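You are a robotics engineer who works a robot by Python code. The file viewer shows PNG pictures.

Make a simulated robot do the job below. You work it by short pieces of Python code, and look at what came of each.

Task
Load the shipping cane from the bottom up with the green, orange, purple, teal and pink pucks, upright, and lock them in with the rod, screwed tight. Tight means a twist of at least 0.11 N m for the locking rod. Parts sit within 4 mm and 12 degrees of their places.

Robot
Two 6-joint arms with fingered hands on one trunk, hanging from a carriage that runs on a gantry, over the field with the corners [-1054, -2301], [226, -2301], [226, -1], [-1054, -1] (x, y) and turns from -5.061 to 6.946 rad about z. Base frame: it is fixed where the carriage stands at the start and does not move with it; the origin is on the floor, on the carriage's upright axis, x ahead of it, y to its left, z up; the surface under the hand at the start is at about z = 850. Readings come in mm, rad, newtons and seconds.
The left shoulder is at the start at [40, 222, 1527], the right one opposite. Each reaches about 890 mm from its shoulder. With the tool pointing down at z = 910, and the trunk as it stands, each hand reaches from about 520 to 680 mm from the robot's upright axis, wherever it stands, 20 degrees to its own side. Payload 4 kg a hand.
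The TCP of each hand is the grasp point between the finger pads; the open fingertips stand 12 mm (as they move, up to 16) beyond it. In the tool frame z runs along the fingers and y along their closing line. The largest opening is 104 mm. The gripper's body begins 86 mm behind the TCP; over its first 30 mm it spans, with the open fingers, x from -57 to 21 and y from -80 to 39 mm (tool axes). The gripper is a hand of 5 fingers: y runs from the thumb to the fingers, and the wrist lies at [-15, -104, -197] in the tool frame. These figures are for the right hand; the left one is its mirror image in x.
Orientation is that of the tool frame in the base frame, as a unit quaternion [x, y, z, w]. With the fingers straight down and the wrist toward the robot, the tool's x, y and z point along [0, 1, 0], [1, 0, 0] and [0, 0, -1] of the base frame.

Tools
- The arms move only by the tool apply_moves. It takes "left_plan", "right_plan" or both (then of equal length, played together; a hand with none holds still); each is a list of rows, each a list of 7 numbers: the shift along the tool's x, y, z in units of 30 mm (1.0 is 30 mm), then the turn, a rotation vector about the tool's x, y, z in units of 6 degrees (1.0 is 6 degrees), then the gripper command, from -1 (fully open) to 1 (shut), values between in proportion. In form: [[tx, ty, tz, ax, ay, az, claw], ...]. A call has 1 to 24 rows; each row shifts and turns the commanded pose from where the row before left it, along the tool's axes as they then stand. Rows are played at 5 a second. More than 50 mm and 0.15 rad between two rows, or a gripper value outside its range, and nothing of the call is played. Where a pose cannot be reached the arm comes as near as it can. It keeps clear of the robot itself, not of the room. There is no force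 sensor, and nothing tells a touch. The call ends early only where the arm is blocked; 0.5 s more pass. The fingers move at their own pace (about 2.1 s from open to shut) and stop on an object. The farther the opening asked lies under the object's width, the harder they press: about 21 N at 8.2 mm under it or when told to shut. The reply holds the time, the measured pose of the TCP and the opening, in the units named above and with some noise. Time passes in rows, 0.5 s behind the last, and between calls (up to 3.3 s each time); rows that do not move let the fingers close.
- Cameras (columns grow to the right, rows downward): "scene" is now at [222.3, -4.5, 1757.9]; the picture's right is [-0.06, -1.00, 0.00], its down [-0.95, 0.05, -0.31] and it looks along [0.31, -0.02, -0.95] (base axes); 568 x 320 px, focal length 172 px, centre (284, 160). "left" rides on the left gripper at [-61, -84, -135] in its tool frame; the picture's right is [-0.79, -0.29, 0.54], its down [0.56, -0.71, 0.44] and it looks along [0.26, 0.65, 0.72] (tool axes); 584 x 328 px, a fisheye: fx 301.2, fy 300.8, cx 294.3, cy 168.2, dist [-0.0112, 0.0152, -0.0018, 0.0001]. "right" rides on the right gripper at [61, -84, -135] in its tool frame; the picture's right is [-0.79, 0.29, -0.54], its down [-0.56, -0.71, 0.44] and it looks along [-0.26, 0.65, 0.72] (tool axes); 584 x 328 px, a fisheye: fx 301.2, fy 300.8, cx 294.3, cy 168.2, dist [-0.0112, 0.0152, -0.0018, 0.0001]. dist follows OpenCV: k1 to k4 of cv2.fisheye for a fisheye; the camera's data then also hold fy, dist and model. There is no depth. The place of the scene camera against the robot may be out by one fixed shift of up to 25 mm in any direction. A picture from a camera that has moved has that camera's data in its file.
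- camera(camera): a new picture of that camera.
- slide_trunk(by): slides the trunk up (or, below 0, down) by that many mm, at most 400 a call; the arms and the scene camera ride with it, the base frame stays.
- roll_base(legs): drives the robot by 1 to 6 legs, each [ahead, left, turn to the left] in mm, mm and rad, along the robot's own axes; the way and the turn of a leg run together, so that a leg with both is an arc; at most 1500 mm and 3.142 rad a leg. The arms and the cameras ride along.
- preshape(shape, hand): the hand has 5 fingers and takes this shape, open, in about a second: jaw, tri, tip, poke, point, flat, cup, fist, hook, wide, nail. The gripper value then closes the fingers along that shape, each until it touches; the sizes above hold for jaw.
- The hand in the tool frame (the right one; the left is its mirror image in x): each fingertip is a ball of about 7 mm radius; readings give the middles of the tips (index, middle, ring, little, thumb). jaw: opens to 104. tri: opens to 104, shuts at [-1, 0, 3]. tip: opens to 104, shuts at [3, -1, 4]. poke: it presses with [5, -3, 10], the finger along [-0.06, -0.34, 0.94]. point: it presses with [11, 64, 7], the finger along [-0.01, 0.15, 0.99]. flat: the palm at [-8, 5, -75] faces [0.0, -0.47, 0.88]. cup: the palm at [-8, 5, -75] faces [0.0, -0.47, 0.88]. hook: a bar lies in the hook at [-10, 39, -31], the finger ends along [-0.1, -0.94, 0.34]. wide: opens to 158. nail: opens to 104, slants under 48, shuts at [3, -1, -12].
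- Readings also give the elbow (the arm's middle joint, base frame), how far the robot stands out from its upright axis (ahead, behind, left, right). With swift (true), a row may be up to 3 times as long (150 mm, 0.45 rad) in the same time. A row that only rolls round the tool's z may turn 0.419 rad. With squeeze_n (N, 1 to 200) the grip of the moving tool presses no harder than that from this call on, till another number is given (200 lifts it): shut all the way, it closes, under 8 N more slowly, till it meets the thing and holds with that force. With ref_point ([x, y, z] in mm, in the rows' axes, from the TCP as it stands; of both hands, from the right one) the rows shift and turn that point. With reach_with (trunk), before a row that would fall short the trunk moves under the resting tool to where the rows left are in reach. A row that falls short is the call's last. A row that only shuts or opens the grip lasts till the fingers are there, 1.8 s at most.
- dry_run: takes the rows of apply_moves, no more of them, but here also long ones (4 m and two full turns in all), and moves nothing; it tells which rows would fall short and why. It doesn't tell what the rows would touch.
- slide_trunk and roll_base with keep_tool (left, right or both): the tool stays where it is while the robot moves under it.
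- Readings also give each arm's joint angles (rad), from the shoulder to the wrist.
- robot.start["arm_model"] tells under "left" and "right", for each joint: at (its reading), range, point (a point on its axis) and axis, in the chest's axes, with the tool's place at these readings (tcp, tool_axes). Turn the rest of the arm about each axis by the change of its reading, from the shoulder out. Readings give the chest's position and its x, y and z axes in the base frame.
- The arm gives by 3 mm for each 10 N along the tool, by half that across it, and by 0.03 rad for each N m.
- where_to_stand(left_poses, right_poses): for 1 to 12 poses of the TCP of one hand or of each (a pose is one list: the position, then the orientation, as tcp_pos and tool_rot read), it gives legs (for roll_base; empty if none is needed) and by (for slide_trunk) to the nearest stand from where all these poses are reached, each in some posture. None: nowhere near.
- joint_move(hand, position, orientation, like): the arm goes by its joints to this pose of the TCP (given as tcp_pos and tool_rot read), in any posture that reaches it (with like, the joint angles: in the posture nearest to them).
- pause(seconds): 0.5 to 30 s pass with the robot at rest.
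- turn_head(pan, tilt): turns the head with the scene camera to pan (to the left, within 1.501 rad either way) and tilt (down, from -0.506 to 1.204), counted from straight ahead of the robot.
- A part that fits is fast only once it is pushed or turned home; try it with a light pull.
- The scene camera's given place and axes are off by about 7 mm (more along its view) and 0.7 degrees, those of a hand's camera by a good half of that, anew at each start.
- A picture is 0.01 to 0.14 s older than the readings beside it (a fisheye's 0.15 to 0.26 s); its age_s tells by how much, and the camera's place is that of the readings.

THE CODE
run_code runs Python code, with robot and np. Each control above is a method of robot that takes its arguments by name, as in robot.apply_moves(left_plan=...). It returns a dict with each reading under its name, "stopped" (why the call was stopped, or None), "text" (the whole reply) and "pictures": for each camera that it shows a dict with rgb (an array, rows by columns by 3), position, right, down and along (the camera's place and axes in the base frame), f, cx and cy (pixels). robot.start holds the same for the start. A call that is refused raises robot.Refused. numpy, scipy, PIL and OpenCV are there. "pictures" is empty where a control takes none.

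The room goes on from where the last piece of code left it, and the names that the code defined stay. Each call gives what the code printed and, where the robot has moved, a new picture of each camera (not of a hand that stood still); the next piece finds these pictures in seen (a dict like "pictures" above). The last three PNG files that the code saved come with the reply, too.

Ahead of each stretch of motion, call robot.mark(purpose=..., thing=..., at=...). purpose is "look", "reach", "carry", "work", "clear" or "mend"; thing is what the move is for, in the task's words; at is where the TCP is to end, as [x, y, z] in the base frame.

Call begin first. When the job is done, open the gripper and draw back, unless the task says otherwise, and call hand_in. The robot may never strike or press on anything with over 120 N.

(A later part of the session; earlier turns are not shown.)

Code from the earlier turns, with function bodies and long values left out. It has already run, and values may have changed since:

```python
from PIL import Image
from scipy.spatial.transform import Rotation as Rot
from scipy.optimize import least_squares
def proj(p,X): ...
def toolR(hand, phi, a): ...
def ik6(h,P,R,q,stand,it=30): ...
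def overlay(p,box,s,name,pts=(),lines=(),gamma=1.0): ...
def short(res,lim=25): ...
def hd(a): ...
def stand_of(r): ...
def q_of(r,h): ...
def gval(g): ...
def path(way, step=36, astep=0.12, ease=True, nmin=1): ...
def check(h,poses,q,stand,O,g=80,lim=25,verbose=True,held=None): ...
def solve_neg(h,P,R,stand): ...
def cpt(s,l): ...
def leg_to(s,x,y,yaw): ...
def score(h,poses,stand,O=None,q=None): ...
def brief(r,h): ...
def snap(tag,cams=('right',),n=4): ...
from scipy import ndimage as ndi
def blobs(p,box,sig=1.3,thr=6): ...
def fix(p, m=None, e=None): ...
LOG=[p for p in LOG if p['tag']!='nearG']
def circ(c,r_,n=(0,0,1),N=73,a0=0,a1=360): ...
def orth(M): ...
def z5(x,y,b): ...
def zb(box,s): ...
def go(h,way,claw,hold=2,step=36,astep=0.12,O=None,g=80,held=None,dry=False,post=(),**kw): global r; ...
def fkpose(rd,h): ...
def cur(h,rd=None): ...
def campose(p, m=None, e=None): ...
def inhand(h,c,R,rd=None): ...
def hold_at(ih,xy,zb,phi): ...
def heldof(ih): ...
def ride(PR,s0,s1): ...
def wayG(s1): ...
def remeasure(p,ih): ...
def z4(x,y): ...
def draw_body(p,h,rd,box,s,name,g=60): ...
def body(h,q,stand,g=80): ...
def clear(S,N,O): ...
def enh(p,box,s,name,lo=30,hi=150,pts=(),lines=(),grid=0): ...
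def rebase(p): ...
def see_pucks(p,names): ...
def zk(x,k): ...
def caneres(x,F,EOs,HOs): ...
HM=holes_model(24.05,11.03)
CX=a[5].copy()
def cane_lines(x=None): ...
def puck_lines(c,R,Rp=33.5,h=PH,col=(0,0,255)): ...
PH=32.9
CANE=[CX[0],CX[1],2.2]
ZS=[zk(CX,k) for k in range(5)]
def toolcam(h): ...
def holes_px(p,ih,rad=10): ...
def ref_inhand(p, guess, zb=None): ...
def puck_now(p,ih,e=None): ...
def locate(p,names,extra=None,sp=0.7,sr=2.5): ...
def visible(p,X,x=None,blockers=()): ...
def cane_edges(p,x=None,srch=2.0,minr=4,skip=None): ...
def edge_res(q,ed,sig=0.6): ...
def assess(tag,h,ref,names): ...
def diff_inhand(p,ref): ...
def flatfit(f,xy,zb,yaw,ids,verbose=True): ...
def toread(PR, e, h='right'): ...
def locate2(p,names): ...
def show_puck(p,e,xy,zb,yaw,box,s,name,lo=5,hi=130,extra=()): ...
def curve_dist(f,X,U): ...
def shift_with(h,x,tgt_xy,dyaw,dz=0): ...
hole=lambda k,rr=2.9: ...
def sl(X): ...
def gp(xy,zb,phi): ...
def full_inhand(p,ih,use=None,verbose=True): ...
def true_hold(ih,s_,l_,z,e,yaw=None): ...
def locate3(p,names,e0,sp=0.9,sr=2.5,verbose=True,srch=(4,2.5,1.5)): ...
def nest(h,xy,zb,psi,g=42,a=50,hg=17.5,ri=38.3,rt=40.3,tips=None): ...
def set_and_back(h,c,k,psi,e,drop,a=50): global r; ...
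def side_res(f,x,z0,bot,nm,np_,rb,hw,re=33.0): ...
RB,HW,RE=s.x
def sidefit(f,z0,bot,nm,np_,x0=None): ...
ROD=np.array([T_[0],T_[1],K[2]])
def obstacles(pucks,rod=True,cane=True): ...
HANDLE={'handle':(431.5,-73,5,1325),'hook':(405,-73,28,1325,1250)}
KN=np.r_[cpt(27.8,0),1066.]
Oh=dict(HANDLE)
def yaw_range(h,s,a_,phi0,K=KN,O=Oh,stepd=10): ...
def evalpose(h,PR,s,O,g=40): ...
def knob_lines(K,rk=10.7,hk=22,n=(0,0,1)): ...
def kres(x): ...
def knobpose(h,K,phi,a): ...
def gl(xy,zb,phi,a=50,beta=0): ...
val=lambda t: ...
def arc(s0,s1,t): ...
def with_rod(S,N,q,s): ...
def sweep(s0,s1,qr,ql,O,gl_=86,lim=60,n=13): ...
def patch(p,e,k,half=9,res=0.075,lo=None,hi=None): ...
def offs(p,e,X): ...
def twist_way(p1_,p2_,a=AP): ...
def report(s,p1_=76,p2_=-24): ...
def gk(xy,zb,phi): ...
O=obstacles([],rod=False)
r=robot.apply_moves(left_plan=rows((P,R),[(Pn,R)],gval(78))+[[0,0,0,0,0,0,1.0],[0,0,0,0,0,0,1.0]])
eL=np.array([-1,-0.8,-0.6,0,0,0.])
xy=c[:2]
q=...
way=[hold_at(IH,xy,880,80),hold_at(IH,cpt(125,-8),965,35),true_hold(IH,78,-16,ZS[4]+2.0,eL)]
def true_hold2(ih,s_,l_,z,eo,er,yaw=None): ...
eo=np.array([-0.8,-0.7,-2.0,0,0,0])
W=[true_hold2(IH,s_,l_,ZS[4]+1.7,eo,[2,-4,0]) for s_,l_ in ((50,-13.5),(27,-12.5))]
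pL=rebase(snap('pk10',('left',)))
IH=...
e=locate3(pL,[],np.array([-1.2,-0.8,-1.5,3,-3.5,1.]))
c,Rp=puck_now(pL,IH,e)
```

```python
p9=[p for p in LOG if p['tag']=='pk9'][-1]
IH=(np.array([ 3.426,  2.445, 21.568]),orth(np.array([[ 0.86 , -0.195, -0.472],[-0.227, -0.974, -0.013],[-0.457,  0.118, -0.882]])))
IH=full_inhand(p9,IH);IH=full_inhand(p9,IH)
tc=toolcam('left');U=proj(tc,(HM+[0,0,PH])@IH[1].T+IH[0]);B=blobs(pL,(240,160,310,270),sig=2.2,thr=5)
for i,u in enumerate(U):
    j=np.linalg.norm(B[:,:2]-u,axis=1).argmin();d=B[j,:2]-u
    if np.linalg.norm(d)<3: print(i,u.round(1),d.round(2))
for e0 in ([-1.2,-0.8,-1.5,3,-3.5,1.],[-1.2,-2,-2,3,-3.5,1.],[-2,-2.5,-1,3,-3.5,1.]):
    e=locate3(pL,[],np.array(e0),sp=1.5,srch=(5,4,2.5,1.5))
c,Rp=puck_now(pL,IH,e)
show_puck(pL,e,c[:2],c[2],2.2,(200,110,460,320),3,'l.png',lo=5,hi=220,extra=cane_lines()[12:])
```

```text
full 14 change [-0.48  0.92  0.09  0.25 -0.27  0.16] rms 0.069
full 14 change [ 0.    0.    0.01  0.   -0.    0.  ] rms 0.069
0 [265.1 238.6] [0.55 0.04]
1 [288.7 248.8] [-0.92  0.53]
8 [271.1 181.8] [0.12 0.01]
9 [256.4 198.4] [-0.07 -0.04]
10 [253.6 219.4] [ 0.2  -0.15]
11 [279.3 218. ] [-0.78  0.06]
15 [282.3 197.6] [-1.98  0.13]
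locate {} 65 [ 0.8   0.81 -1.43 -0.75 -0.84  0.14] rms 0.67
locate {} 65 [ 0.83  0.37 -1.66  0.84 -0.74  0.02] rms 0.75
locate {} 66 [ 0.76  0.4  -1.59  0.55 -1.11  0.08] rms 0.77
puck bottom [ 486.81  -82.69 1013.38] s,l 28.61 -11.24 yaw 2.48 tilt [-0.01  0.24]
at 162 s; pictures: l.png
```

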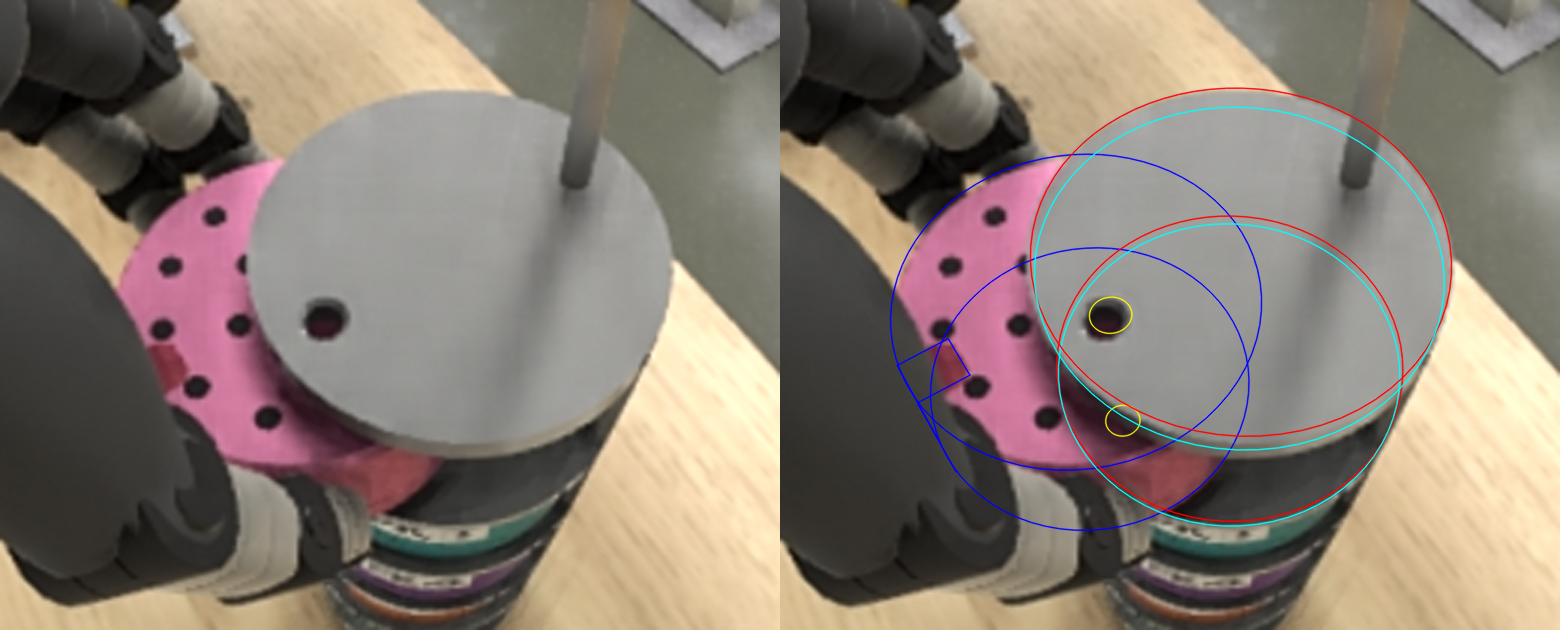

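```python
e=np.array([-0.6,-0.8,-1.6,2,-2,0.3]);c,Rp=puck_now(pL,IH,e);eo=offs(pL,e,c)
psi=CANE[2]-6
q=q_of(r,'left')
for xy_ in (c[:2],cpt(14,-7),cpt(0.5,-1)):
    Pn,Rn=nest('left',xy_,ZS[4],psi);q,er,m=ik6('left',Pn,Rn,q,stand_of(r));S,N=body('left',q,stand_of(r),42);print(Pn.round(1),q.round(2),m.round(2),short(clear(S,N,O),15))
THING='pink puck'
set_and_back('left',c,4,psi,eo,2.0)
pL=rebase(snap('pk11',('left',)))
e=locate3(pL,[],np.array([-1,-0.8,-1.2,3,-3,1.]))
show_puck(pL,e,c[:2],ZS[4],2.2,(230,100,490,310),3,'l.png',lo=5,hi=220,extra=cane_lines()[12:])
```

```text
puck bottom [ 485.62  -83.65 1013.23] s,l 27.37 -12.16 yaw 2.49 tilt [-0.06  0.16]
[ 517.4  -88.2 1031.4] [-0.05  0.39  1.87  1.31 -1.67 -0.42] 0.33 {}
[ 503.9  -83.5 1031.4] [-0.1   0.39  1.91  1.31 -1.66 -0.41] 0.35 {'cane': (4.6, 'thumb')}
[ 490.1  -78.  1031.4] [-0.14  0.39  1.96  1.31 -1.65 -0.4 ] 0.36 {'cane': (-6.3, 'index')}
None t 164.1 left [493.6, -83.0, 1033.1] [0.965, -0.092, -0.244, -0.024] gap 77.7 q [-0.133, 0.298, 0.0, 2.053, 1.11, -1.737, -0.539] stand [ 140.     -30.8   1500.8     -0.701]
stopped None t 166.8 err [-0.2 -0.4  0.8] [-1.3 -0.  -3.3] P [ 521.4  -88.4 1034. ] gap 41.3 q [-0.042  0.391  1.861  1.321 -1.679 -0.421]
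locate {} 63 [-0.49  0.49  0.07  2.38 -3.8  -0.78] rms 0.78
at 167 s; pictures: scene, left, l.png
```

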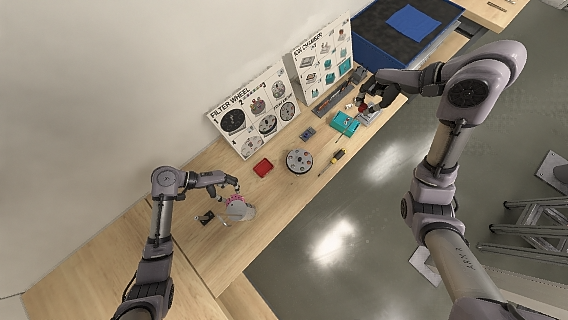

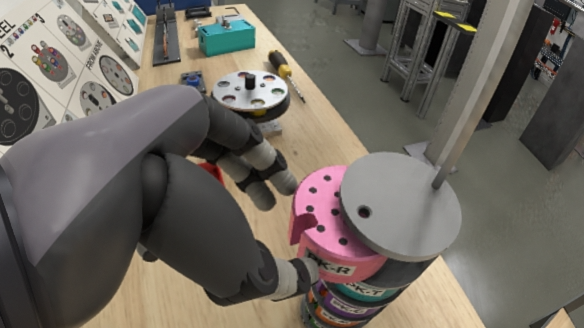

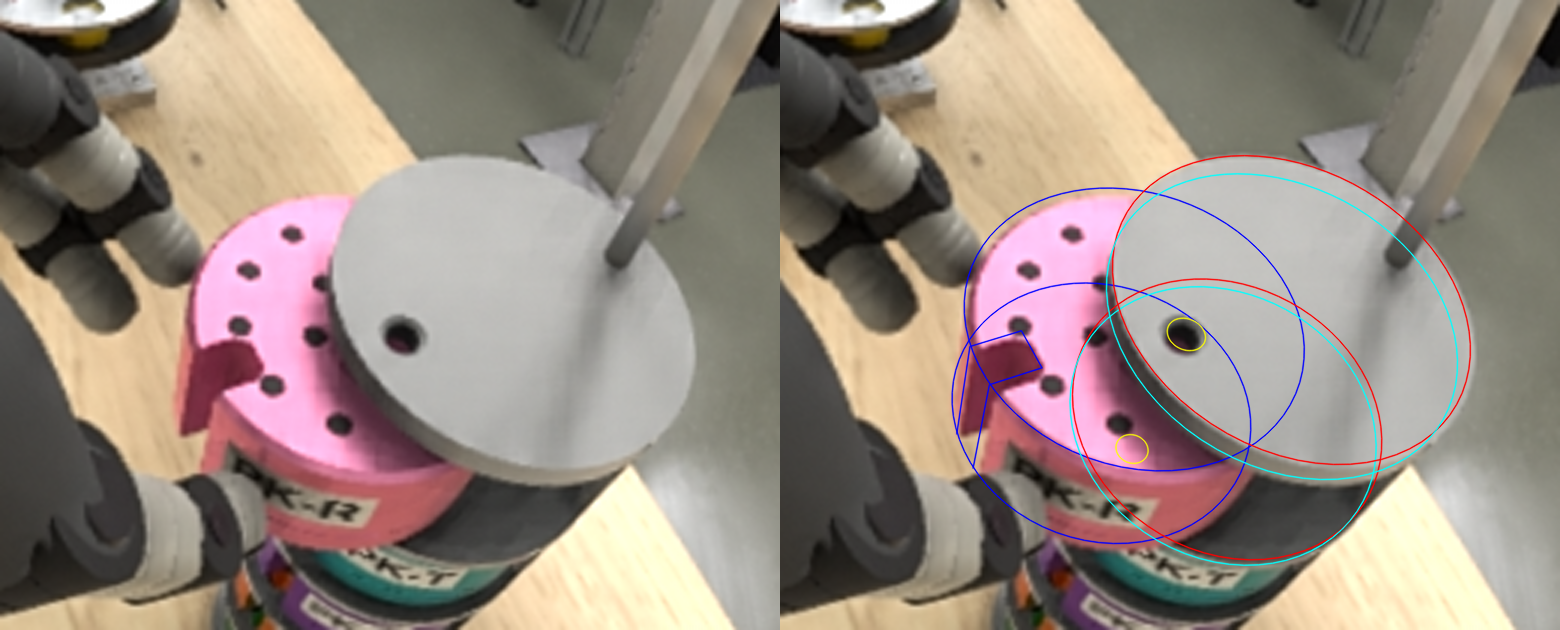

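```python
def top_edges(p,srch=3.0,minr=4,skip=None):
    x=CX;g=p['rgbf'];out=[]
    for an in np.arange(-180,180,6.):
        if skip and skip(an): continue
        n=hd(an+x[8]);near=(p['position'][:2]-x[:2]-n[:2]*x[2])@n[:2]
        if abs(near)<10: continue
        z=x[6]-(5.5 if near>0 else 0);X=np.r_[x[:2]+n[:2]*x[2],z]
        u,u2=proj(p,[X,X+np.array([-n[1],n[0],0])*.5]);t=(u2-u)/np.linalg.norm(u2-u);nn=np.array([t[1],-t[0]])
        if not(6<u[0]<578 and 6<u[1]<322): continue
        ss=np.arange(-srch-1,srch+1.01,0.25);Q=u+ss[:,None,None]*nn+np.array([-1.5,0,1.5])[None,:,None]*t
        pr=np.stack([ndi.map_coordinates(g[...,c],[Q[...,1],Q[...,0]],order=1).mean(1) for c in range(3)],1)
        dr=np.linalg.norm(ndi.gaussian_filter1d(pr,2,order=1,axis=0),axis=1)*4/1.73;i=dr[4:-4].argmax()+4
        if dr[i]<minr or i in(4,len(ss)-5): continue
        di=.5*(dr[i-1]-dr[i+1])/(dr[i-1]-2*dr[i]+dr[i+1]);out.append((5,near>0,an,X,u+(ss[i]+di*.25)*nn,nn))
    return out
def locate4(p,e0,sp=1.2,sr=2.5,skip=None,low=True,pts=()):
    e0=np.array(e0,float);e=e0.copy()
    for s_ in (3.5,2.5,1.5):
        f0=fix(p,None,e);ed=top_edges(f0,s_,skip=skip)+([x for x in cane_edges(f0,srch=min(s_,2)) if x[0]<5] if low else [])
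        def f(e):
            q=fix(p,None,e);return np.concatenate([(e[:3]-e0[:3])/sp,(e[3:]-e0[3:])/sr,edge_res(q,ed,0.5)]+[(proj(q,X)[0]-u)/0.3 for X,u in pts])
        s=least_squares(f,e);e=s.x
    print('locate4',len(ed),e.round(2),'rms',np.sqrt(np.mean(s.fun**2)).round(2));p['ed']=ed;return e
e=locate4(pL,[-1,-0.8,-1.2,3,-3,1.]);e2=locate4(pL,[-1,-0.8,-1.2,3,-3,1.],low=False)
for ee in (e,e2): x=flatfit(fix(pL,None,ee),cpt(26,-11),ZS[4],2.2,[0,8,9,10])
show_puck(pL,e2,x[:2],ZS[4],x[2],(230,100,490,310),3,'l.png',lo=5,hi=255,extra=cane_lines()[12:])
```

```text
locate4 91 [-2.01 -1.52 -0.2   9.49 -8.05  1.03] rms 0.78
locate4 49 [-1.85 -1.14 -1.68  3.77 -2.93  0.91] rms 0.33
puck [484.95 -82.7    2.52] s,l 26.74 -11.19 rms 0.28
puck [484.73 -82.63   2.49] s,l 26.53 -11.1 rms 0.26
at 167 s; pictures: l.png
```

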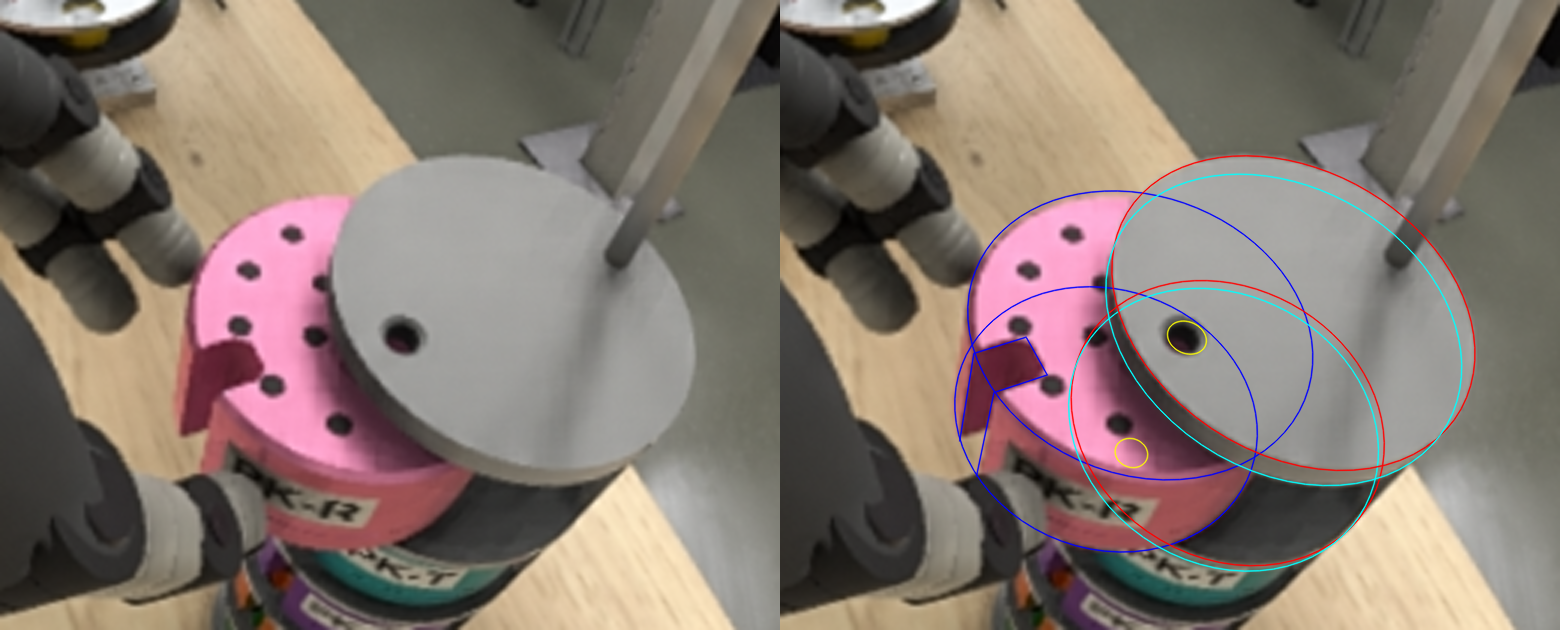

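```python
e=e2;eo=offs(pL,e,np.r_[x[:2],1030]);print(eo)
P,R=pL['tool'];tips=np.array(r['left_fingertips']);T=tips@R.T+P+eo[:3]
print(tips, np.c_[sl(T),T[:,2].round(1)],np.linalg.norm(T[:,:2]-x[:2],axis=1).round(1))
Op={'top':(CANE[0],CANE[1],37.1,1053.7,1048),'sh4':(CANE[0],CANE[1],37.1,1011.6,1008.6)}
q=q_of(r,'left')
for xy_ in (x[:2],cpt(14,-6),cpt(0.5,-1)):
    Pn,Rn=nest('left',xy_,ZS[4],psi,tips=tips);q,er,m=ik6('left',Pn,Rn,q,stand_of(r));S,N=body('left',q,stand_of(r),42);print(Pn.round(1),short(clear(S,N,Op),15))
for p in LOG[-22:]: print(p['tag'],p['cam'],p['read']['time'],p['read']['left_tcp_pos'],p['read']['left_finger_gap'])
```

```text
[-1.356 -0.667 -2.206  0.     0.     0.   ]
[[ -7.9  28.3   4.7]
 [ 10.   28.3   3.5]
 [ 26.2  -7.5 -55. ]
 [ 41.9  -9.9 -61.2]
 [ -0.3 -29.8   2.8]] [[  49.45  -45.87 1033.3 ]
 [  63.84  -47.44 1022.7 ]
 [ 117.43  -17.2  1057.1 ]
 [ 133.61  -16.55 1051.7 ]
 [  62.72   11.13 1029.8 ]] [ 41.6  52.1  91.1 107.2  42.5]
[ 516.2  -87.3 1031. ] {}
[ 503.5  -82.7 1031. ] {'top': (11.8, 'index'), 'sh4': (14.9, 'thumb')}
[ 489.8  -78.2 1031. ] {'top': (2.7, 'index'), 'sh4': (8.9, 'middle')}
atT left 114.9 [322.4, 12.4, 867.5] 84.2
gripT left 116.5 [325.0, 11.5, 868.4] 58.4
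ride4 left 120.0 [521.8, 96.3, 999.4] 57.2
pre4 left 124.5 [540.8, -81.4, 990.9] 56.9
pre4b left 125.2 [539.4, -80.1, 993.3] 56.9
in4 left 127.7 [486.1, -76.0, 993.8] 56.8
back4 left 132.0 [516.4, -83.4, 991.7] 41.6
push4 left 133.9 [494.4, -77.7, 996.1] 43.0
push4b left 134.8 [489.1, -77.7, 993.8] 43.1
after4 left 136.1 [526.2, -78.5, 1019.1] 46.3
hovK left 142.4 [615.1, -66.4, 911.0] 84.7
atK5 left 143.7 [617.8, -65.9, 870.9] 83.6
gripK5 left 145.8 [614.3, -65.1, 870.2] 55.6
twist left 149.5 [619.0, -75.4, 874.7] 55.8
pk5 scene 149.5 [619.0, -75.4, 874.7] 55.8
pk5 left 149.5 [619.0, -75.4, 874.7] 55.8
pk6 left 154.6 [614.3, -68.2, 869.7] 86.9
pk7 left 156.5 [612.7, -62.9, 870.4] 57.1
pk8 left 160.0 [544.2, -83.3, 1032.0] 55.5
pk9 left 160.7 [537.1, -84.2, 1036.7] 55.5
pk10 left 162.4 [493.5, -83.1, 1036.3] 55.5
pk11 left 166.8 [521.0, -87.9, 1034.5] 41.3
at 167 s; pictures: none, as the robot has not moved
```

```python
W=[toread(nest('left',xy_,ZS[4],psi,tips=tips),eo) for xy_ in (x[:2],cpt(13,-5.5),cpt(1.0,-0.8))]
go('left',W,gval(42),step=6,hold=2)
pL=rebase(snap('pk12',('left',)))
e=locate4(pL,[-1.5,-1,-1.5,3,-3,1.],low=False,skip=lambda a:-45<a<45)
show_puck(pL,e,CANE[:2],ZS[4],2.2,(200,110,460,320),3,'l.png',lo=5,hi=200,extra=cane_lines()[12:])
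```

```text
stopped None t 168.7 err [-0.3  1.6  0.8] [-0.5 -0.4 -3.2] P [ 491.4  -75.7 1034.1] gap 42.5 q [-0.14   0.4    1.962  1.318 -1.644 -0.401]
locate4 37 [-1.61 -1.62 -2.23  3.21 -3.35  1.16] rms 0.43
at 169 s; pictures: scene, left, l.png
```

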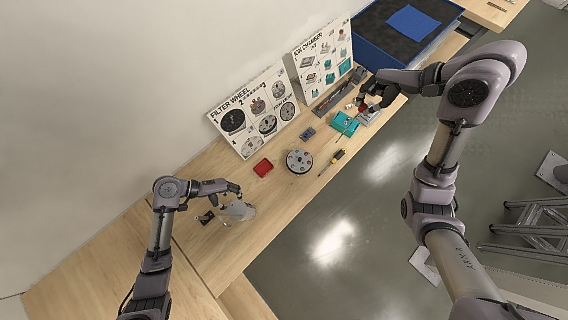

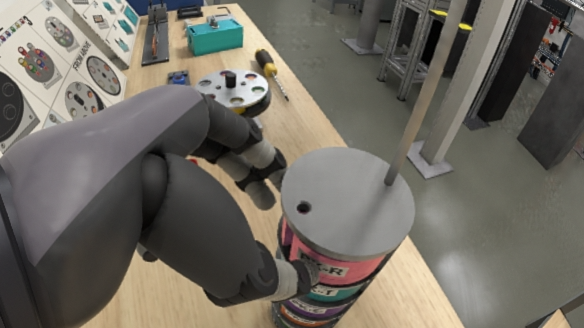

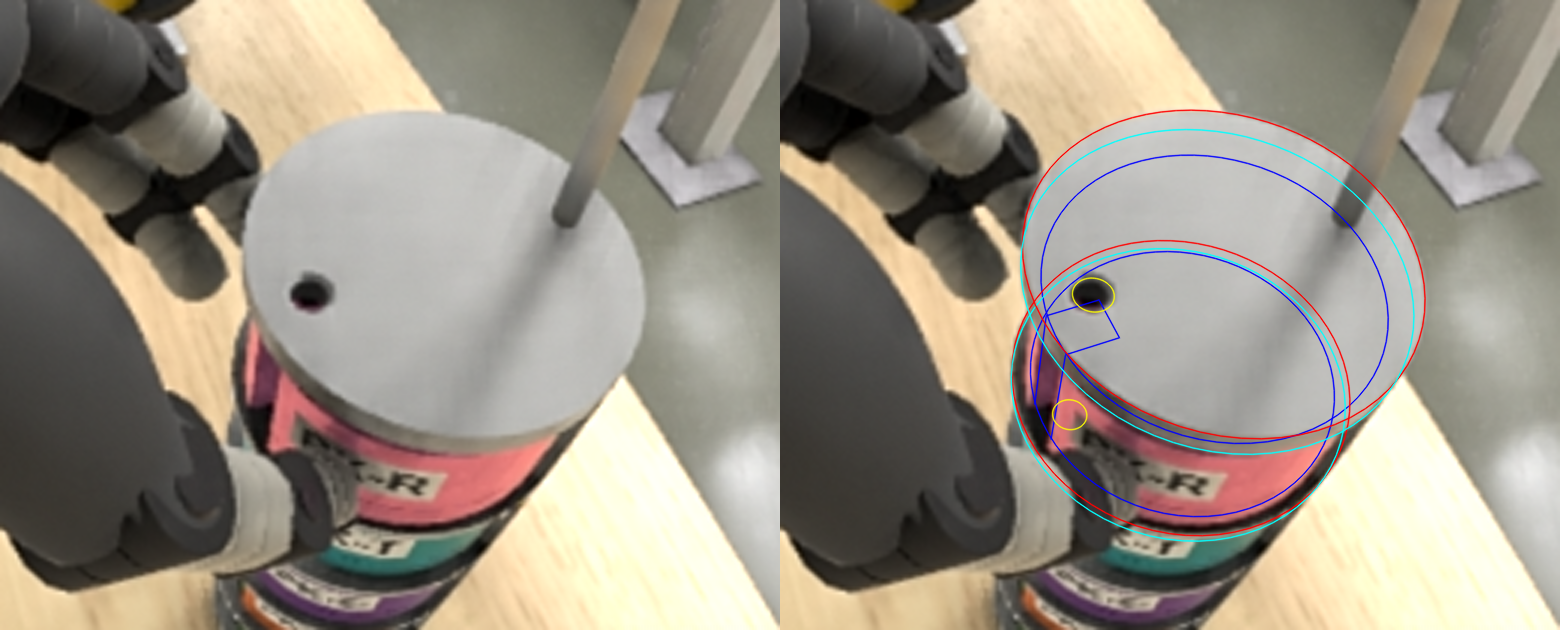

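```python
print(RB,HW,RE)
box=(270,200,400,300)
enh(fix(pL,None,e),box,10,'l.png',lo=5,hi=200)
```

```text
33.62649353557265 5.074658759390126 32.73413890844925
at 169 s; pictures: l.png
```

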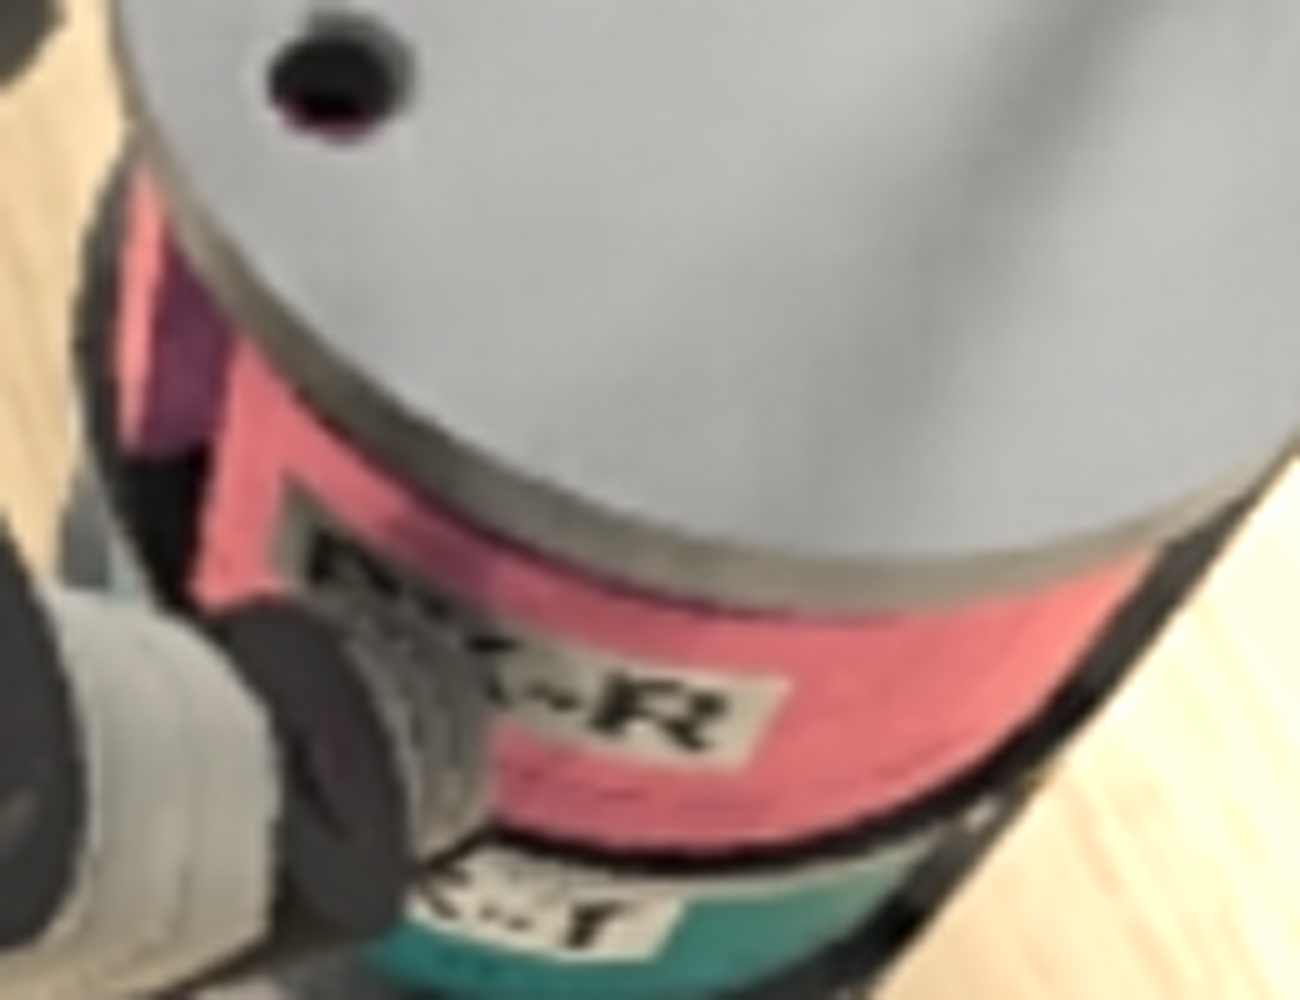

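```python
Z=zb(box,10)
bot=Z([(510,815),(600,838),(700,846),(800,833),(900,797),(1000,737),(121,440),(190,598)])
nm=Z([(165,250),(153,340),(141,430)]);np_=Z([(235,360),(214,460),(196,560)])
f=fix(pL,None,e)
xs=sidefit(f,ZS[4],bot,nm,np_)
# shelf 4 rim as a cross-check of the camera place
rim=Z([(75,330),(88,440),(125,540),(600,868),(700,876),(800,865),(900,832)])
print(curve_dist(f,circ([*CANE[:2],ZS[4]],37.1,N=721),rim).round(1),curve_dist(f,circ([*CANE[:2],ZS[4]-3.07],37.1,N=721),rim).round(1))
P,R=pL['tool'];tips=np.array(r['left_fingertips']);eo=offs(pL,e,np.r_[xs[:2],1030]);T=tips@R.T+P+eo[:3]
print(eo,np.c_[sl(T),T[:,2].round(1)],np.linalg.norm(T[:,:2]-xs[:2],axis=1).round(1))
```

```text
puck s,l [1.25 0.77] yaw rel -0.82 notch off the hole, sideways 0.37 res [ 0.5  0.1 -0.2 -0.1  0.2  0.  -0.5 -0.6 -0.6 -0.5 -0.4 -0.   0.4  0.4]
[0.2 0.3 0.5 1.  0.9 1.  1.5] [0.2 1.  1.6 2.9 2.6 2.6 2.7]
[-1.026 -1.243 -2.74   0.     0.     0.   ] [[  20.51  -32.63 1032.9 ]
 [  34.92  -34.19 1022.3 ]
 [  88.47   -3.97 1056.7 ]
 [ 105.65   -2.81 1052.1 ]
 [  33.77   24.37 1029.4 ]] [ 38.6  48.5  87.3 104.5  40.2]
at 169 s; pictures: none, as the robot has not moved
```

```python
print(HANDLE, Oh.keys())
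pR=rebase(snap('rodpark',('right',)))
Image.fromarray(pR['rgb']).resize((1168,656),Image.BICUBIC).save('r.png')
print(cur('right'),r['right_fingertips'])
print(robot.start['arm_model']['right'])
```

```text
{'handle': (431.5, -73, 5, 1325), 'hook': (405, -73, 28, 1325, 1250)} dict_keys(['handle', 'hook'])
(array([ 374.182, -541.269, 1301.962]), array([[ 0.295,  0.948,  0.117],
       [ 0.879, -0.317,  0.357],
       [ 0.376, -0.002, -0.927]])) [[6.8, 11.4, 3.8], [-9.7, 12.3, 4.7], [-26.8, -3.4, -64.1], [-43.2, -7.7, -71.1], [-0.2, -16.6, 3.2]]
{'at': [0.47229, 0.00175, 0.0, 1.88391, 0.00175, -1.7099, -0.00017], 'range': [[-1.15192, 2.96706], [-0.40143, 2.56563], [0.0, 0.0], [0.03491, 2.51327], [-2.86234, 2.86234], [-2.00713, 2.00713], [-3.00197, 3.00197]], 'point': [[40.0, -152.3, 0.0], [40.0, -223.0, 0.0], [87.0, -223.2, -91.9], [223.5, -223.6, -292.7], [314.8, -223.6, -244.2], [463.4, -286.0, -95.6], [496.5, -286.0, -139.5]], 'axis': [[0.0, -1.0, 0.0], [-0.8905, 0.0, -0.455], [0.0, 0.0, 0.0], [-0.0008, -1.0, 0.0015], [0.7071, 0.0005, 0.7071], [0.0005, -1.0, 0.0002], [0.6023, 0.0001, -0.7983]], 'slides': [False, False, False, False, False, False, False], 'tcp': [567.9, -271.0, -292.8], 'tool_axes': [[-0.0006, 1.0, -0.0003], [1.0, 0.0006, 0.0006], [0.0006, -0.0003, -1.0]]}
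at 169 s; pictures: r.png
```

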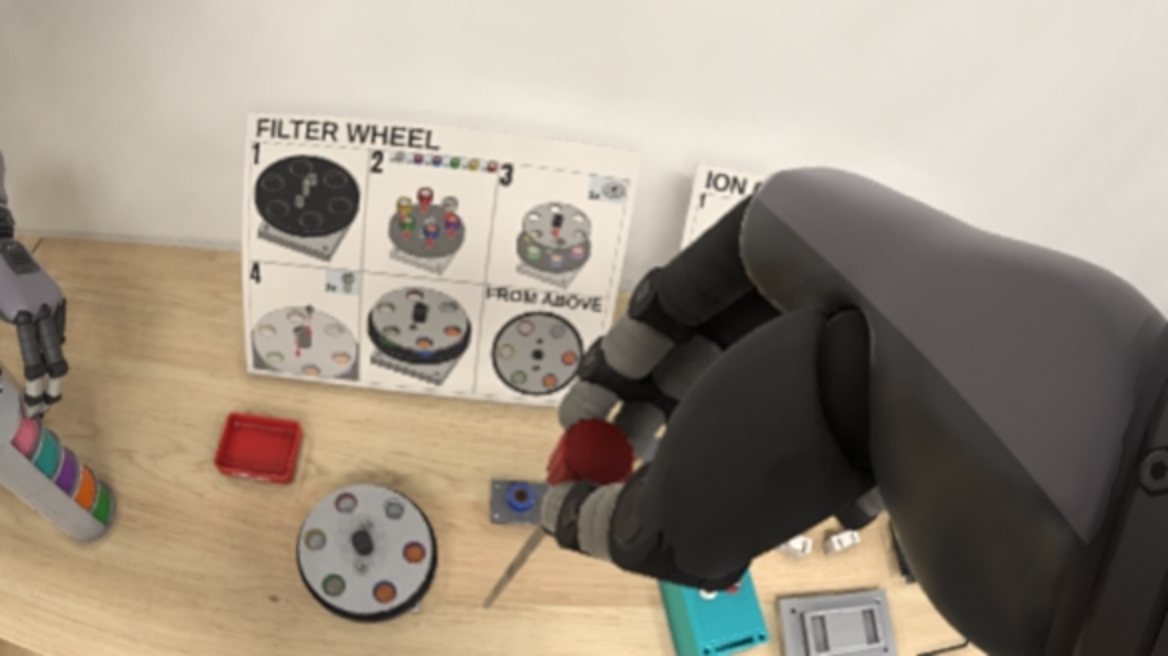

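```python
import time
HP=np.array([431.5,-73,1095.])
def lpinch(phi,a,z=1095): 
    R=toolR('left',phi,a);return np.array([431.5,-73,z])-R[:,2]*2,R
t0=time.time();res=[]
for yaw in (0.2,0.4,0.6,0.8,1.0,1.2):
  for x_,y_ in ((20,-100),(120,-100),(20,-250),(120,-250),(215,-250),(20,-400),(120,-400),(215,-400),(120,-520),(215,-520)):
    for z_ in (1520,1620):
        s=(x_,y_,z_,yaw);best=(-9,)
        for ph,a_ in ((100,30),(130,30),(160,30),(190,30),(100,50),(130,50),(160,50)):
            q,m=solve_neg('left',*lpinch(ph,a_),s)
            if m>best[0]: best=(round(m,2),ph,a_)
        if best[0]<0.03: continue
        rg=yaw_range('right',s,66,int(max(-60,np.degrees(yaw)-85)))
        res.append((rg[1]-rg[0],rg,s,best))
    if time.time()-t0>100: break
res.sort(key=lambda v:-v[0])
for v in res[:25]: print(v)
print(time.time()-t0)
```

```text
(130, (-66, 64), (120, -520, 1520, 1.2), (np.float64(0.05), 130, 30))
(120, (-57, 63), (120, -400, 1620, 1.0), (np.float64(0.17), 100, 30))
(110, (-36, 74), (215, -400, 1620, 1.2), (np.float64(0.12), 100, 30))
(100, (-70, 30), (20, -250, 1620, 0.6), (np.float64(0.12), 100, 30))
(100, (-59, 41), (120, -250, 1620, 0.8), (np.float64(0.04), 100, 30))
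(90, (-59, 31), (20, -400, 1520, 0.8), (np.float64(0.18), 100, 30))
(90, (-47, 43), (120, -400, 1520, 1.0), (np.float64(0.1), 100, 30))
(90, (-16, 74), (215, -520, 1520, 1.2), (np.float64(0.22), 100, 30))
(90, (-36, 54), (215, -520, 1620, 1.2), (np.float64(0.25), 130, 30))
(80, (-60, 20), (20, -100, 1620, 0.2), (np.float64(0.04), 100, 30))
(80, (-69, 11), (20, -400, 1620, 0.8), (np.float64(0.13), 130, 30))
(70, (-27, 43), (120, -520, 1520, 1.0), (np.float64(0.29), 100, 30))
(70, (-26, 44), (215, -400, 1520, 1.2), (np.float64(0.05), 100, 30))
(60, (-47, 13), (120, -520, 1620, 1.0), (np.float64(0.28), 130, 30))
(0, (0, 0), (120, -100, 1620, 0.2), (np.float64(0.04), 100, 30))
(0, (0, 0), (20, -250, 1520, 0.2), (np.float64(0.37), 100, 30))
(0, (0, 0), (20, -250, 1620, 0.2), (np.float64(0.46), 100, 30))
(0, (0, 0), (120, -250, 1520, 0.2), (np.float64(0.15), 100, 30))
(0, (0, 0), (120, -250, 1620, 0.2), (np.float64(0.49), 100, 30))
(0, (0, 0), (215, -250, 1620, 0.2), (np.float64(0.36), 100, 30))
(0, (0, 0), (20, -400, 1520, 0.2), (np.float64(0.59), 100, 30))
(0, (0, 0), (20, -400, 1620, 0.2), (np.float64(0.8), 100, 30))
(0, (0, 0), (120, -400, 1520, 0.2), (np.float64(0.38), 100, 30))
(0, (0, 0), (120, -400, 1620, 0.2), (np.float64(0.67), 100, 30))
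(0, (0, 0), (215, -400, 1520, 0.2), (np.float64(0.03), 190, 30))
13.016221523284912
at 169 s; pictures: none, as the robot has not moved
```

```python
O=obstacles([],rod=False);Onc={k:v for k,v in O.items() if k!='cane'}
def lwait(phi,a,d=85,z=1045):
    return np.r_[np.array(CANE[:2])+hd(phi-10)[:2]*d,z],toolR('left',phi,a)
def desc(s,phi,a=68):
    return score('right',[knobpose('right',[KN[0],KN[1],z],phi,a) for z in np.linspace(1066,1295,9)],s)
t0=time.time();res=[]
for yaw in (0.9,1.0,1.1,1.2,1.3):
  for x_ in (60,120,170,215):
   for y_ in (-340,-400,-460,-520):
    for z_ in (1570,1620):
        s=(x_,y_,z_,yaw)
        ml=max((solve_neg('left',*lpinch(ph,30),s)[1],ph) for ph in (100,130))
        if ml[0]<0.05: continue
        mw=max((round(solve_neg('left',*lwait(ph,a_),s)[1],2),ph,a_) for ph in (100,125) for a_ in (35,50))
        if mw[0]<0.05: continue
        rg=yaw_range('right',s,66,0)
        if rg[1]-rg[0]<100: continue
        ok=[(ph,float(desc(s,ph)[0])) for ph in (-40,-20,0,20,40,60)]
        res.append((rg[1]-rg[0],rg,s,np.round(ml,2).tolist(),tuple(map(float,mw)),[o for o in ok if o[1]>0.03]))
res.sort(key=lambda v:-v[0])
for v in res[:30]: print(v)
print(time.time()-t0)
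```

```text
(150, (-70, 80), (120, -400, 1620, 1.1), [0.1, 100.0], (0.18, 125.0, 35.0), [(-40, 0.08), (-20, 0.1), (0, 0.19), (20, 0.11)])
(140, (-80, 60), (60, -340, 1620, 0.9), [0.09, 100.0], (0.17, 125.0, 35.0), [(-40, 0.14), (-20, 0.2), (0, 0.15)])
(140, (-80, 60), (60, -400, 1570, 1.0), [0.08, 100.0], (0.15, 125.0, 35.0), [(-40, 0.17), (-20, 0.16), (0, 0.12)])
(130, (-50, 80), (120, -340, 1620, 0.9), [0.15, 100.0], (0.23, 125.0, 35.0), [(-20, 0.1), (0, 0.04)])
(130, (-60, 70), (120, -340, 1620, 1.0), [0.07, 100.0], (0.16, 125.0, 35.0), [(0, 0.1)])
(130, (-50, 80), (120, -400, 1570, 1.0), [0.13, 100.0], (0.22, 125.0, 35.0), [(-20, 0.06)])
(130, (-60, 70), (120, -460, 1570, 1.1), [0.07, 130.0], (0.22, 125.0, 35.0), [(-40, 0.04), (-20, 0.15), (0, 0.09)])
(130, (-50, 80), (170, -400, 1620, 1.1), [0.14, 100.0], (0.24, 125.0, 35.0), [(-20, 0.06), (0, 0.11)])
(130, (-60, 70), (170, -400, 1620, 1.2), [0.08, 100.0], (0.17, 125.0, 35.0), [(20, 0.15)])
(130, (-60, 70), (170, -460, 1620, 1.2), [0.11, 130.0], (0.14, 125.0, 50.0), [(-20, 0.16), (0, 0.2), (20, 0.11)])
(130, (-50, 80), (215, -460, 1620, 1.3), [0.1, 130.0], (0.13, 125.0, 50.0), [(-20, 0.06), (0, 0.1), (20, 0.13)])
(120, (-60, 60), (120, -400, 1620, 1.0), [0.17, 100.0], (0.25, 125.0, 35.0), [(-20, 0.19), (0, 0.12)])
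(120, (-40, 80), (170, -400, 1620, 1.0), [0.22, 100.0], (0.31, 125.0, 35.0), [(0, 0.05)])
(120, (-60, 60), (120, -400, 1570, 1.1), [0.05, 100.0], (0.14, 125.0, 35.0), [(0, 0.11)])
(120, (-70, 50), (120, -460, 1620, 1.1), [0.12, 130.0], (0.16, 125.0, 50.0), [(-40, 0.06), (-20, 0.26), (0, 0.21), (20, 0.1)])
(120, (-50, 70), (170, -460, 1570, 1.2), [0.12, 100.0], (0.2, 125.0, 35.0), [(-20, 0.1), (0, 0.07)])
(120, (-50, 70), (215, -400, 1620, 1.3), [0.06, 100.0], (0.16, 125.0, 35.0), [(40, 0.06)])
(120, (-40, 80), (215, -520, 1570, 1.3), [0.14, 130.0], (0.17, 125.0, 50.0), [(-20, 0.08), (0, 0.11), (20, 0.04)])
(110, (-60, 50), (60, -400, 1570, 0.9), [0.16, 100.0], (0.22, 125.0, 35.0), [(-40, 0.08), (-20, 0.12), (0, 0.04)])
(110, (-40, 70), (120, -400, 1570, 0.9), [0.22, 100.0], (0.3, 125.0, 35.0), [])
(110, (-30, 80), (170, -340, 1620, 0.9), [0.21, 100.0], (0.31, 125.0, 35.0), [])
(110, (-70, 40), (60, -460, 1570, 1.0), [0.08, 130.0], (0.14, 125.0, 50.0), [(-40, 0.15), (-20, 0.21), (0, 0.13)])
(110, (-50, 60), (170, -340, 1620, 1.1), [0.05, 100.0], (0.16, 125.0, 35.0), [(20, 0.05)])
(110, (-30, 80), (170, -460, 1570, 1.1), [0.2, 100.0], (0.28, 125.0, 35.0), [])
(110, (-30, 80), (215, -400, 1620, 1.1), [0.2, 100.0], (0.3, 125.0, 35.0), [(0, 0.05)])
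(110, (-50, 60), (170, -520, 1570, 1.2), [0.16, 130.0], (0.19, 125.0, 50.0), [(-20, 0.13), (0, 0.13), (20, 0.05)])
(110, (-40, 70), (215, -400, 1620, 1.2), [0.12, 100.0], (0.23, 125.0, 35.0), [])
(110, (-30, 80), (215, -460, 1620, 1.2), [0.18, 130.0], (0.2, 125.0, 50.0), [(0, 0.15), (20, 0.04)])
(110, (-40, 70), (215, -460, 1570, 1.3), [0.09, 100.0], (0.19, 125.0, 35.0), [])
(100, (-70, 30), (60, -400, 1620, 0.9), [0.19, 100.0], (0.26, 125.0, 35.0), [(-40, 0.1), (-20, 0.25), (0, 0.15)])
18.56726050376892
at 169 s; pictures: none, as the robot has not moved
```

```python
s0=stand_of(r);s0u=s0+[0,0,120,0];s1=np.array([120,-400,s0[2]+120,1.1])
Pl,Rl=cur('left')
for tgt in ([545,-70,1050],[545,-40,1060],[560,-20,1070],[540,0,1070]):
    way=[(Pl+hd(psi)*28+[0,0,2],Rl),(np.array(tgt,float),toolR('left',10,45))]
    ql=check('left',path([(Pl,Rl)]+way)[2:],q_of(r,'left'),s0,O,g=46)
    sweep(s0u,s1,q_of(r,'right'),ql,O,gl_=46,n=25)
    print(ride((way[-1][0]+[0,0,120],way[-1][1]),s0u,s1)[0])
print(leg_to(s0,*s1[[0,1,3]]),ride((cur('right')[0]+[0,0,120],cur('right')[1]),s0u,s1))
print([arc(s0,s1,t).round(1) for t in np.linspace(0,1,6)])
```

```text
2 rows; joint margin 0.47 err 0.0 q [-0.14  0.59  1.89  1.52 -1.4  -0.27] {}
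sweep {} y max -31.0
[  65.772    3.665 1170.   ]
2 rows; joint margin 0.44 err 0.0 q [-0.22  0.74  1.93  1.64 -1.31 -0.29] {}
sweep {} y max -31.0
[  36.562   -3.173 1180.   ]
2 rows; joint margin 0.46 err 0.0 q [-0.23  0.84  1.91  1.75 -1.27 -0.33] {}
sweep {} y max -31.0
[  13.67     6.874 1190.   ]
3 rows; joint margin 0.4 err 0.0 q [-0.35  0.95  1.97  1.83 -1.15 -0.37] {'cane': (24.9, 'index', 0)}
sweep {} y max -31.0
[  -1.246  -17.158 1190.   ]
[-106.20628556593948, -411.347739939823, 1.8007302151379454] (array([ 563.57 ,  -55.249, 1421.962]), array([[-0.923,  0.093, -0.374],
       [ 0.087,  0.996,  0.033],
       [ 0.376, -0.002, -0.927]]))
[array([ 139.6,  -30.8, 1501.3,   -0.7]), array([  80.6,  -91.3, 1525.3,   -0.3]), array([  46.6, -168.7, 1549.3,    0. ]), array([  42.2, -253.1, 1573.3,    0.4]), array([  67.7, -333.6, 1597.3,    0.7]), array([ 120. , -400. , 1621.3,    1.1])]
at 169 s; pictures: none, as the robot has not moved
```

```python
robot.mark(purpose='clear',thing='pink puck',at=[548.,-70.,1052.])
go('left',[(Pl+hd(psi)*26+[0,0,2],Rl),(np.array([548,-70,1052.]),toolR('left',8,48))],gval(42),step=20,hold=3)
pL=rebase(snap('pk13',('left',),n=6))
e=locate4(pL,[-1.5,-1,-1.5,3,-3,1.],low=False)
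enh(fix(pL,None,e),(300,130,520,328),5,'l.png',lo=5,hi=200,lines=[hole(k) for k in range(6)])
```

```text
stopped None t 170.6 err [-0.3 -0.5  0.2] [1.4 3.2 3.3] P [ 547.7  -70.5 1052.2] gap 42.1 q [-0.127  0.586  1.911  1.478 -1.426 -0.276]
locate4 49 [-1.99 -1.57 -1.46  3.45 -3.12  1.09] rms 0.37
at 171 s; pictures: scene, left, l.png
```

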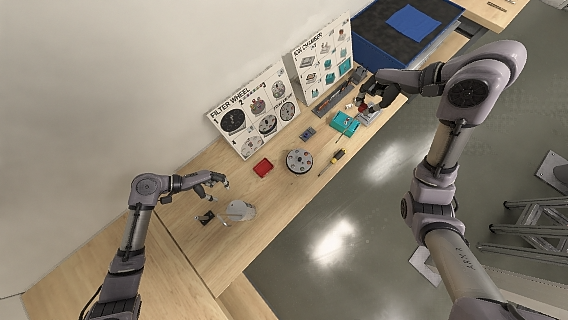

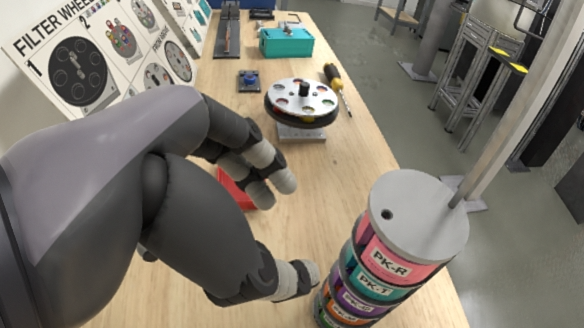

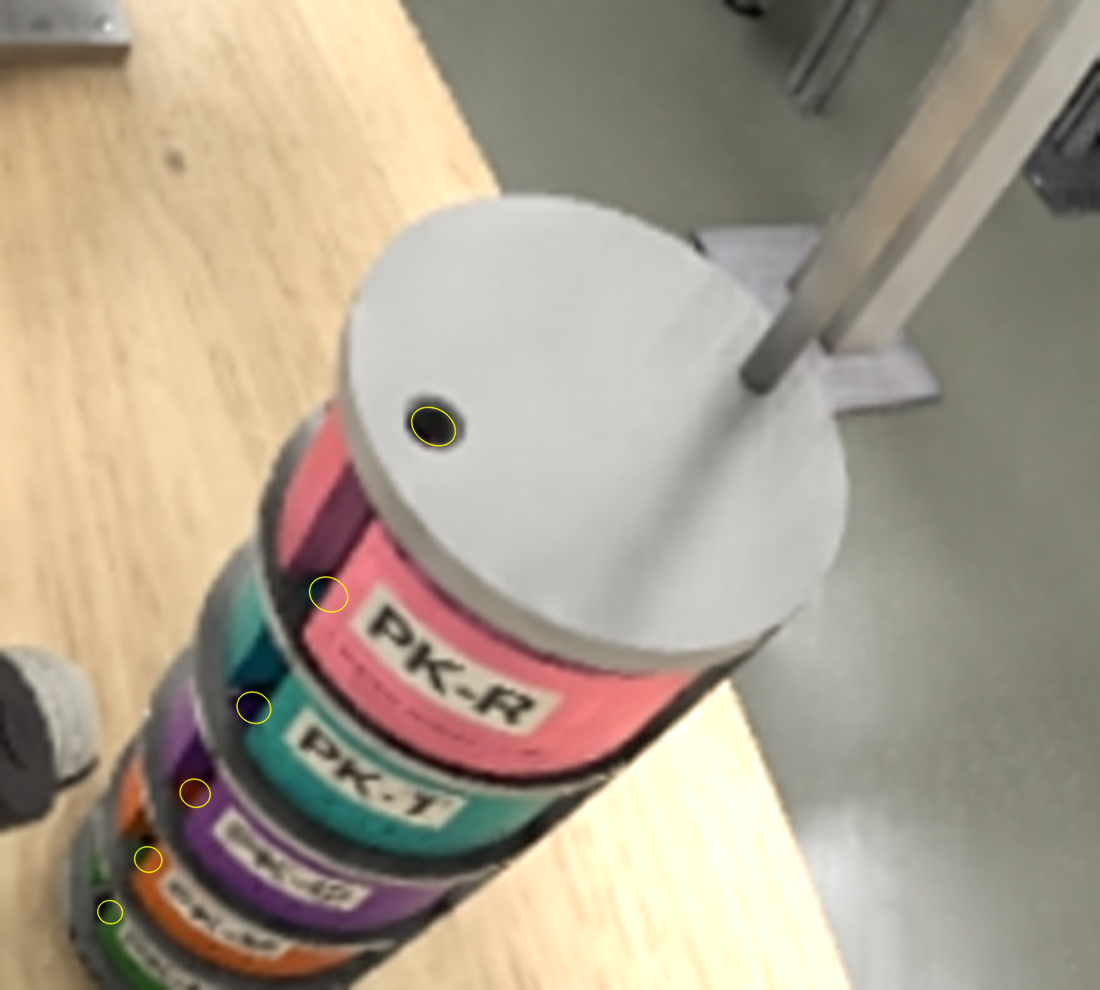

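```python
robot.mark(purpose='carry',thing='locking rod',at=[485.6,-71.5,1295.])
r=robot.slide_trunk(by=119);brief(r,'right')
s0=stand_of(r)
r=robot.roll_base(legs=[leg_to(s0,120,-400,1.1)]);brief(r,'right');brief(r,'left')
print(r['text'][:400])
```

```text
None t 172.6 right [374.0, -539.8, 1419.3] [0.797, 0.573, 0.155, -0.113] gap 13.4 q [0.525, 0.422, 0.0, 2.103, 1.009, -1.859, 0.337] stand [ 140.2    -32.1   1620.2     -0.701]
None t 177.3 right [562.9, -60.3, 1421.3] [0.054, 0.98, 0.01, -0.191] gap 13.4 q [0.527, 0.422, 0.0, 2.103, 1.009, -1.861, 0.339] stand [ 112.6   -398.5   1620.       1.084]
None t 177.3 left [65.4, 7.9, 1171.7] [0.533, 0.766, -0.205, 0.295] gap 42.1 q [-0.129, 0.588, 0.0, 1.913, 1.48, -1.424, -0.278] stand [ 112.6   -398.5   1620.       1.084]
time: 177.3
left_tcp_pos: [65.4, 7.9, 1171.7]
left_tool_rot: [0.533, 0.766, -0.205, 0.295]
left_finger_gap: 42.1
left_shape: tri
left_fingertips: [[-7.9, 28.3, 4.7], [10.0, 28.3, 3.5], [26.2, -7.5, -55.0], [42.2, -10.5, -62.3], [-0.3, -29.8, 2.8]]
left_joint angles: [-0.129, 0.588, 0.0, 1.913, 1.48, -1.424, -0.278]
left_elbow: [-234.5, -173.5, 1335.3]
right_tcp_pos: [562.9, -60.3, 1421.3]
right_to
at 177 s; pictures: scene, right, left
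```

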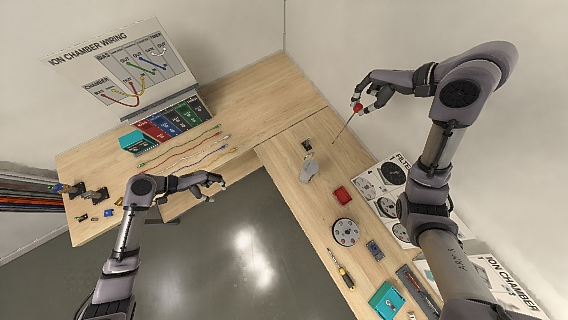

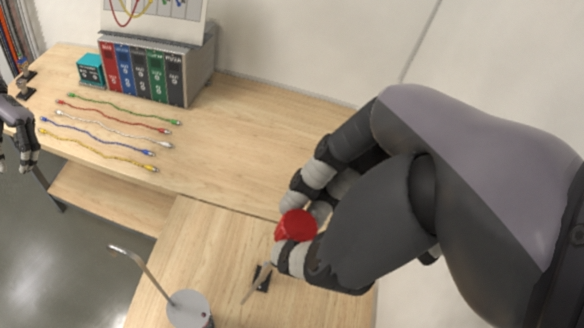

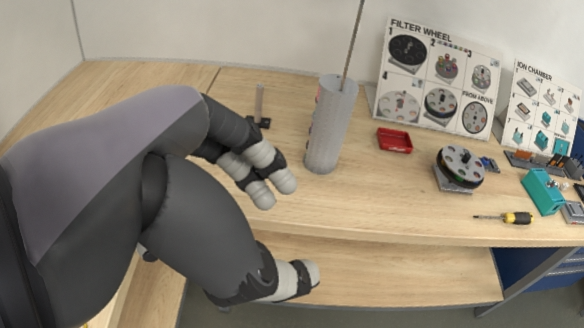

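```python
pS,pR,pL=snap('rod1',('scene','right','left'),n=8)
rebase(pR);rebase(pL)
p0=[p for p in LOG if p['tag']=='rodpark'][-1]
A=enh(pR,(220,190,340,320),7,'a.png',lo=0,hi=230);B=enh(p0,(220,190,340,320),7,'a.png',lo=0,hi=230)
Image.fromarray(np.hstack([A,B])).save('a.png')
enh(pS,(280,80,400,200),8,'s.png',lo=0,hi=230)
print([ (p['tag'],p['cam']) for p in LOG if 'rod' in p['tag'].lower() or 'knob' in p['tag'].lower()])
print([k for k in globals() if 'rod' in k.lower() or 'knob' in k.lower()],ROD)
```

```text
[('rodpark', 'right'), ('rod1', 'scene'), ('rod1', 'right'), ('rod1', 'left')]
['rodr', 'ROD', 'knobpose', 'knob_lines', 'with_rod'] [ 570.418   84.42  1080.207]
at 177 s; pictures: a.png, s.png
```

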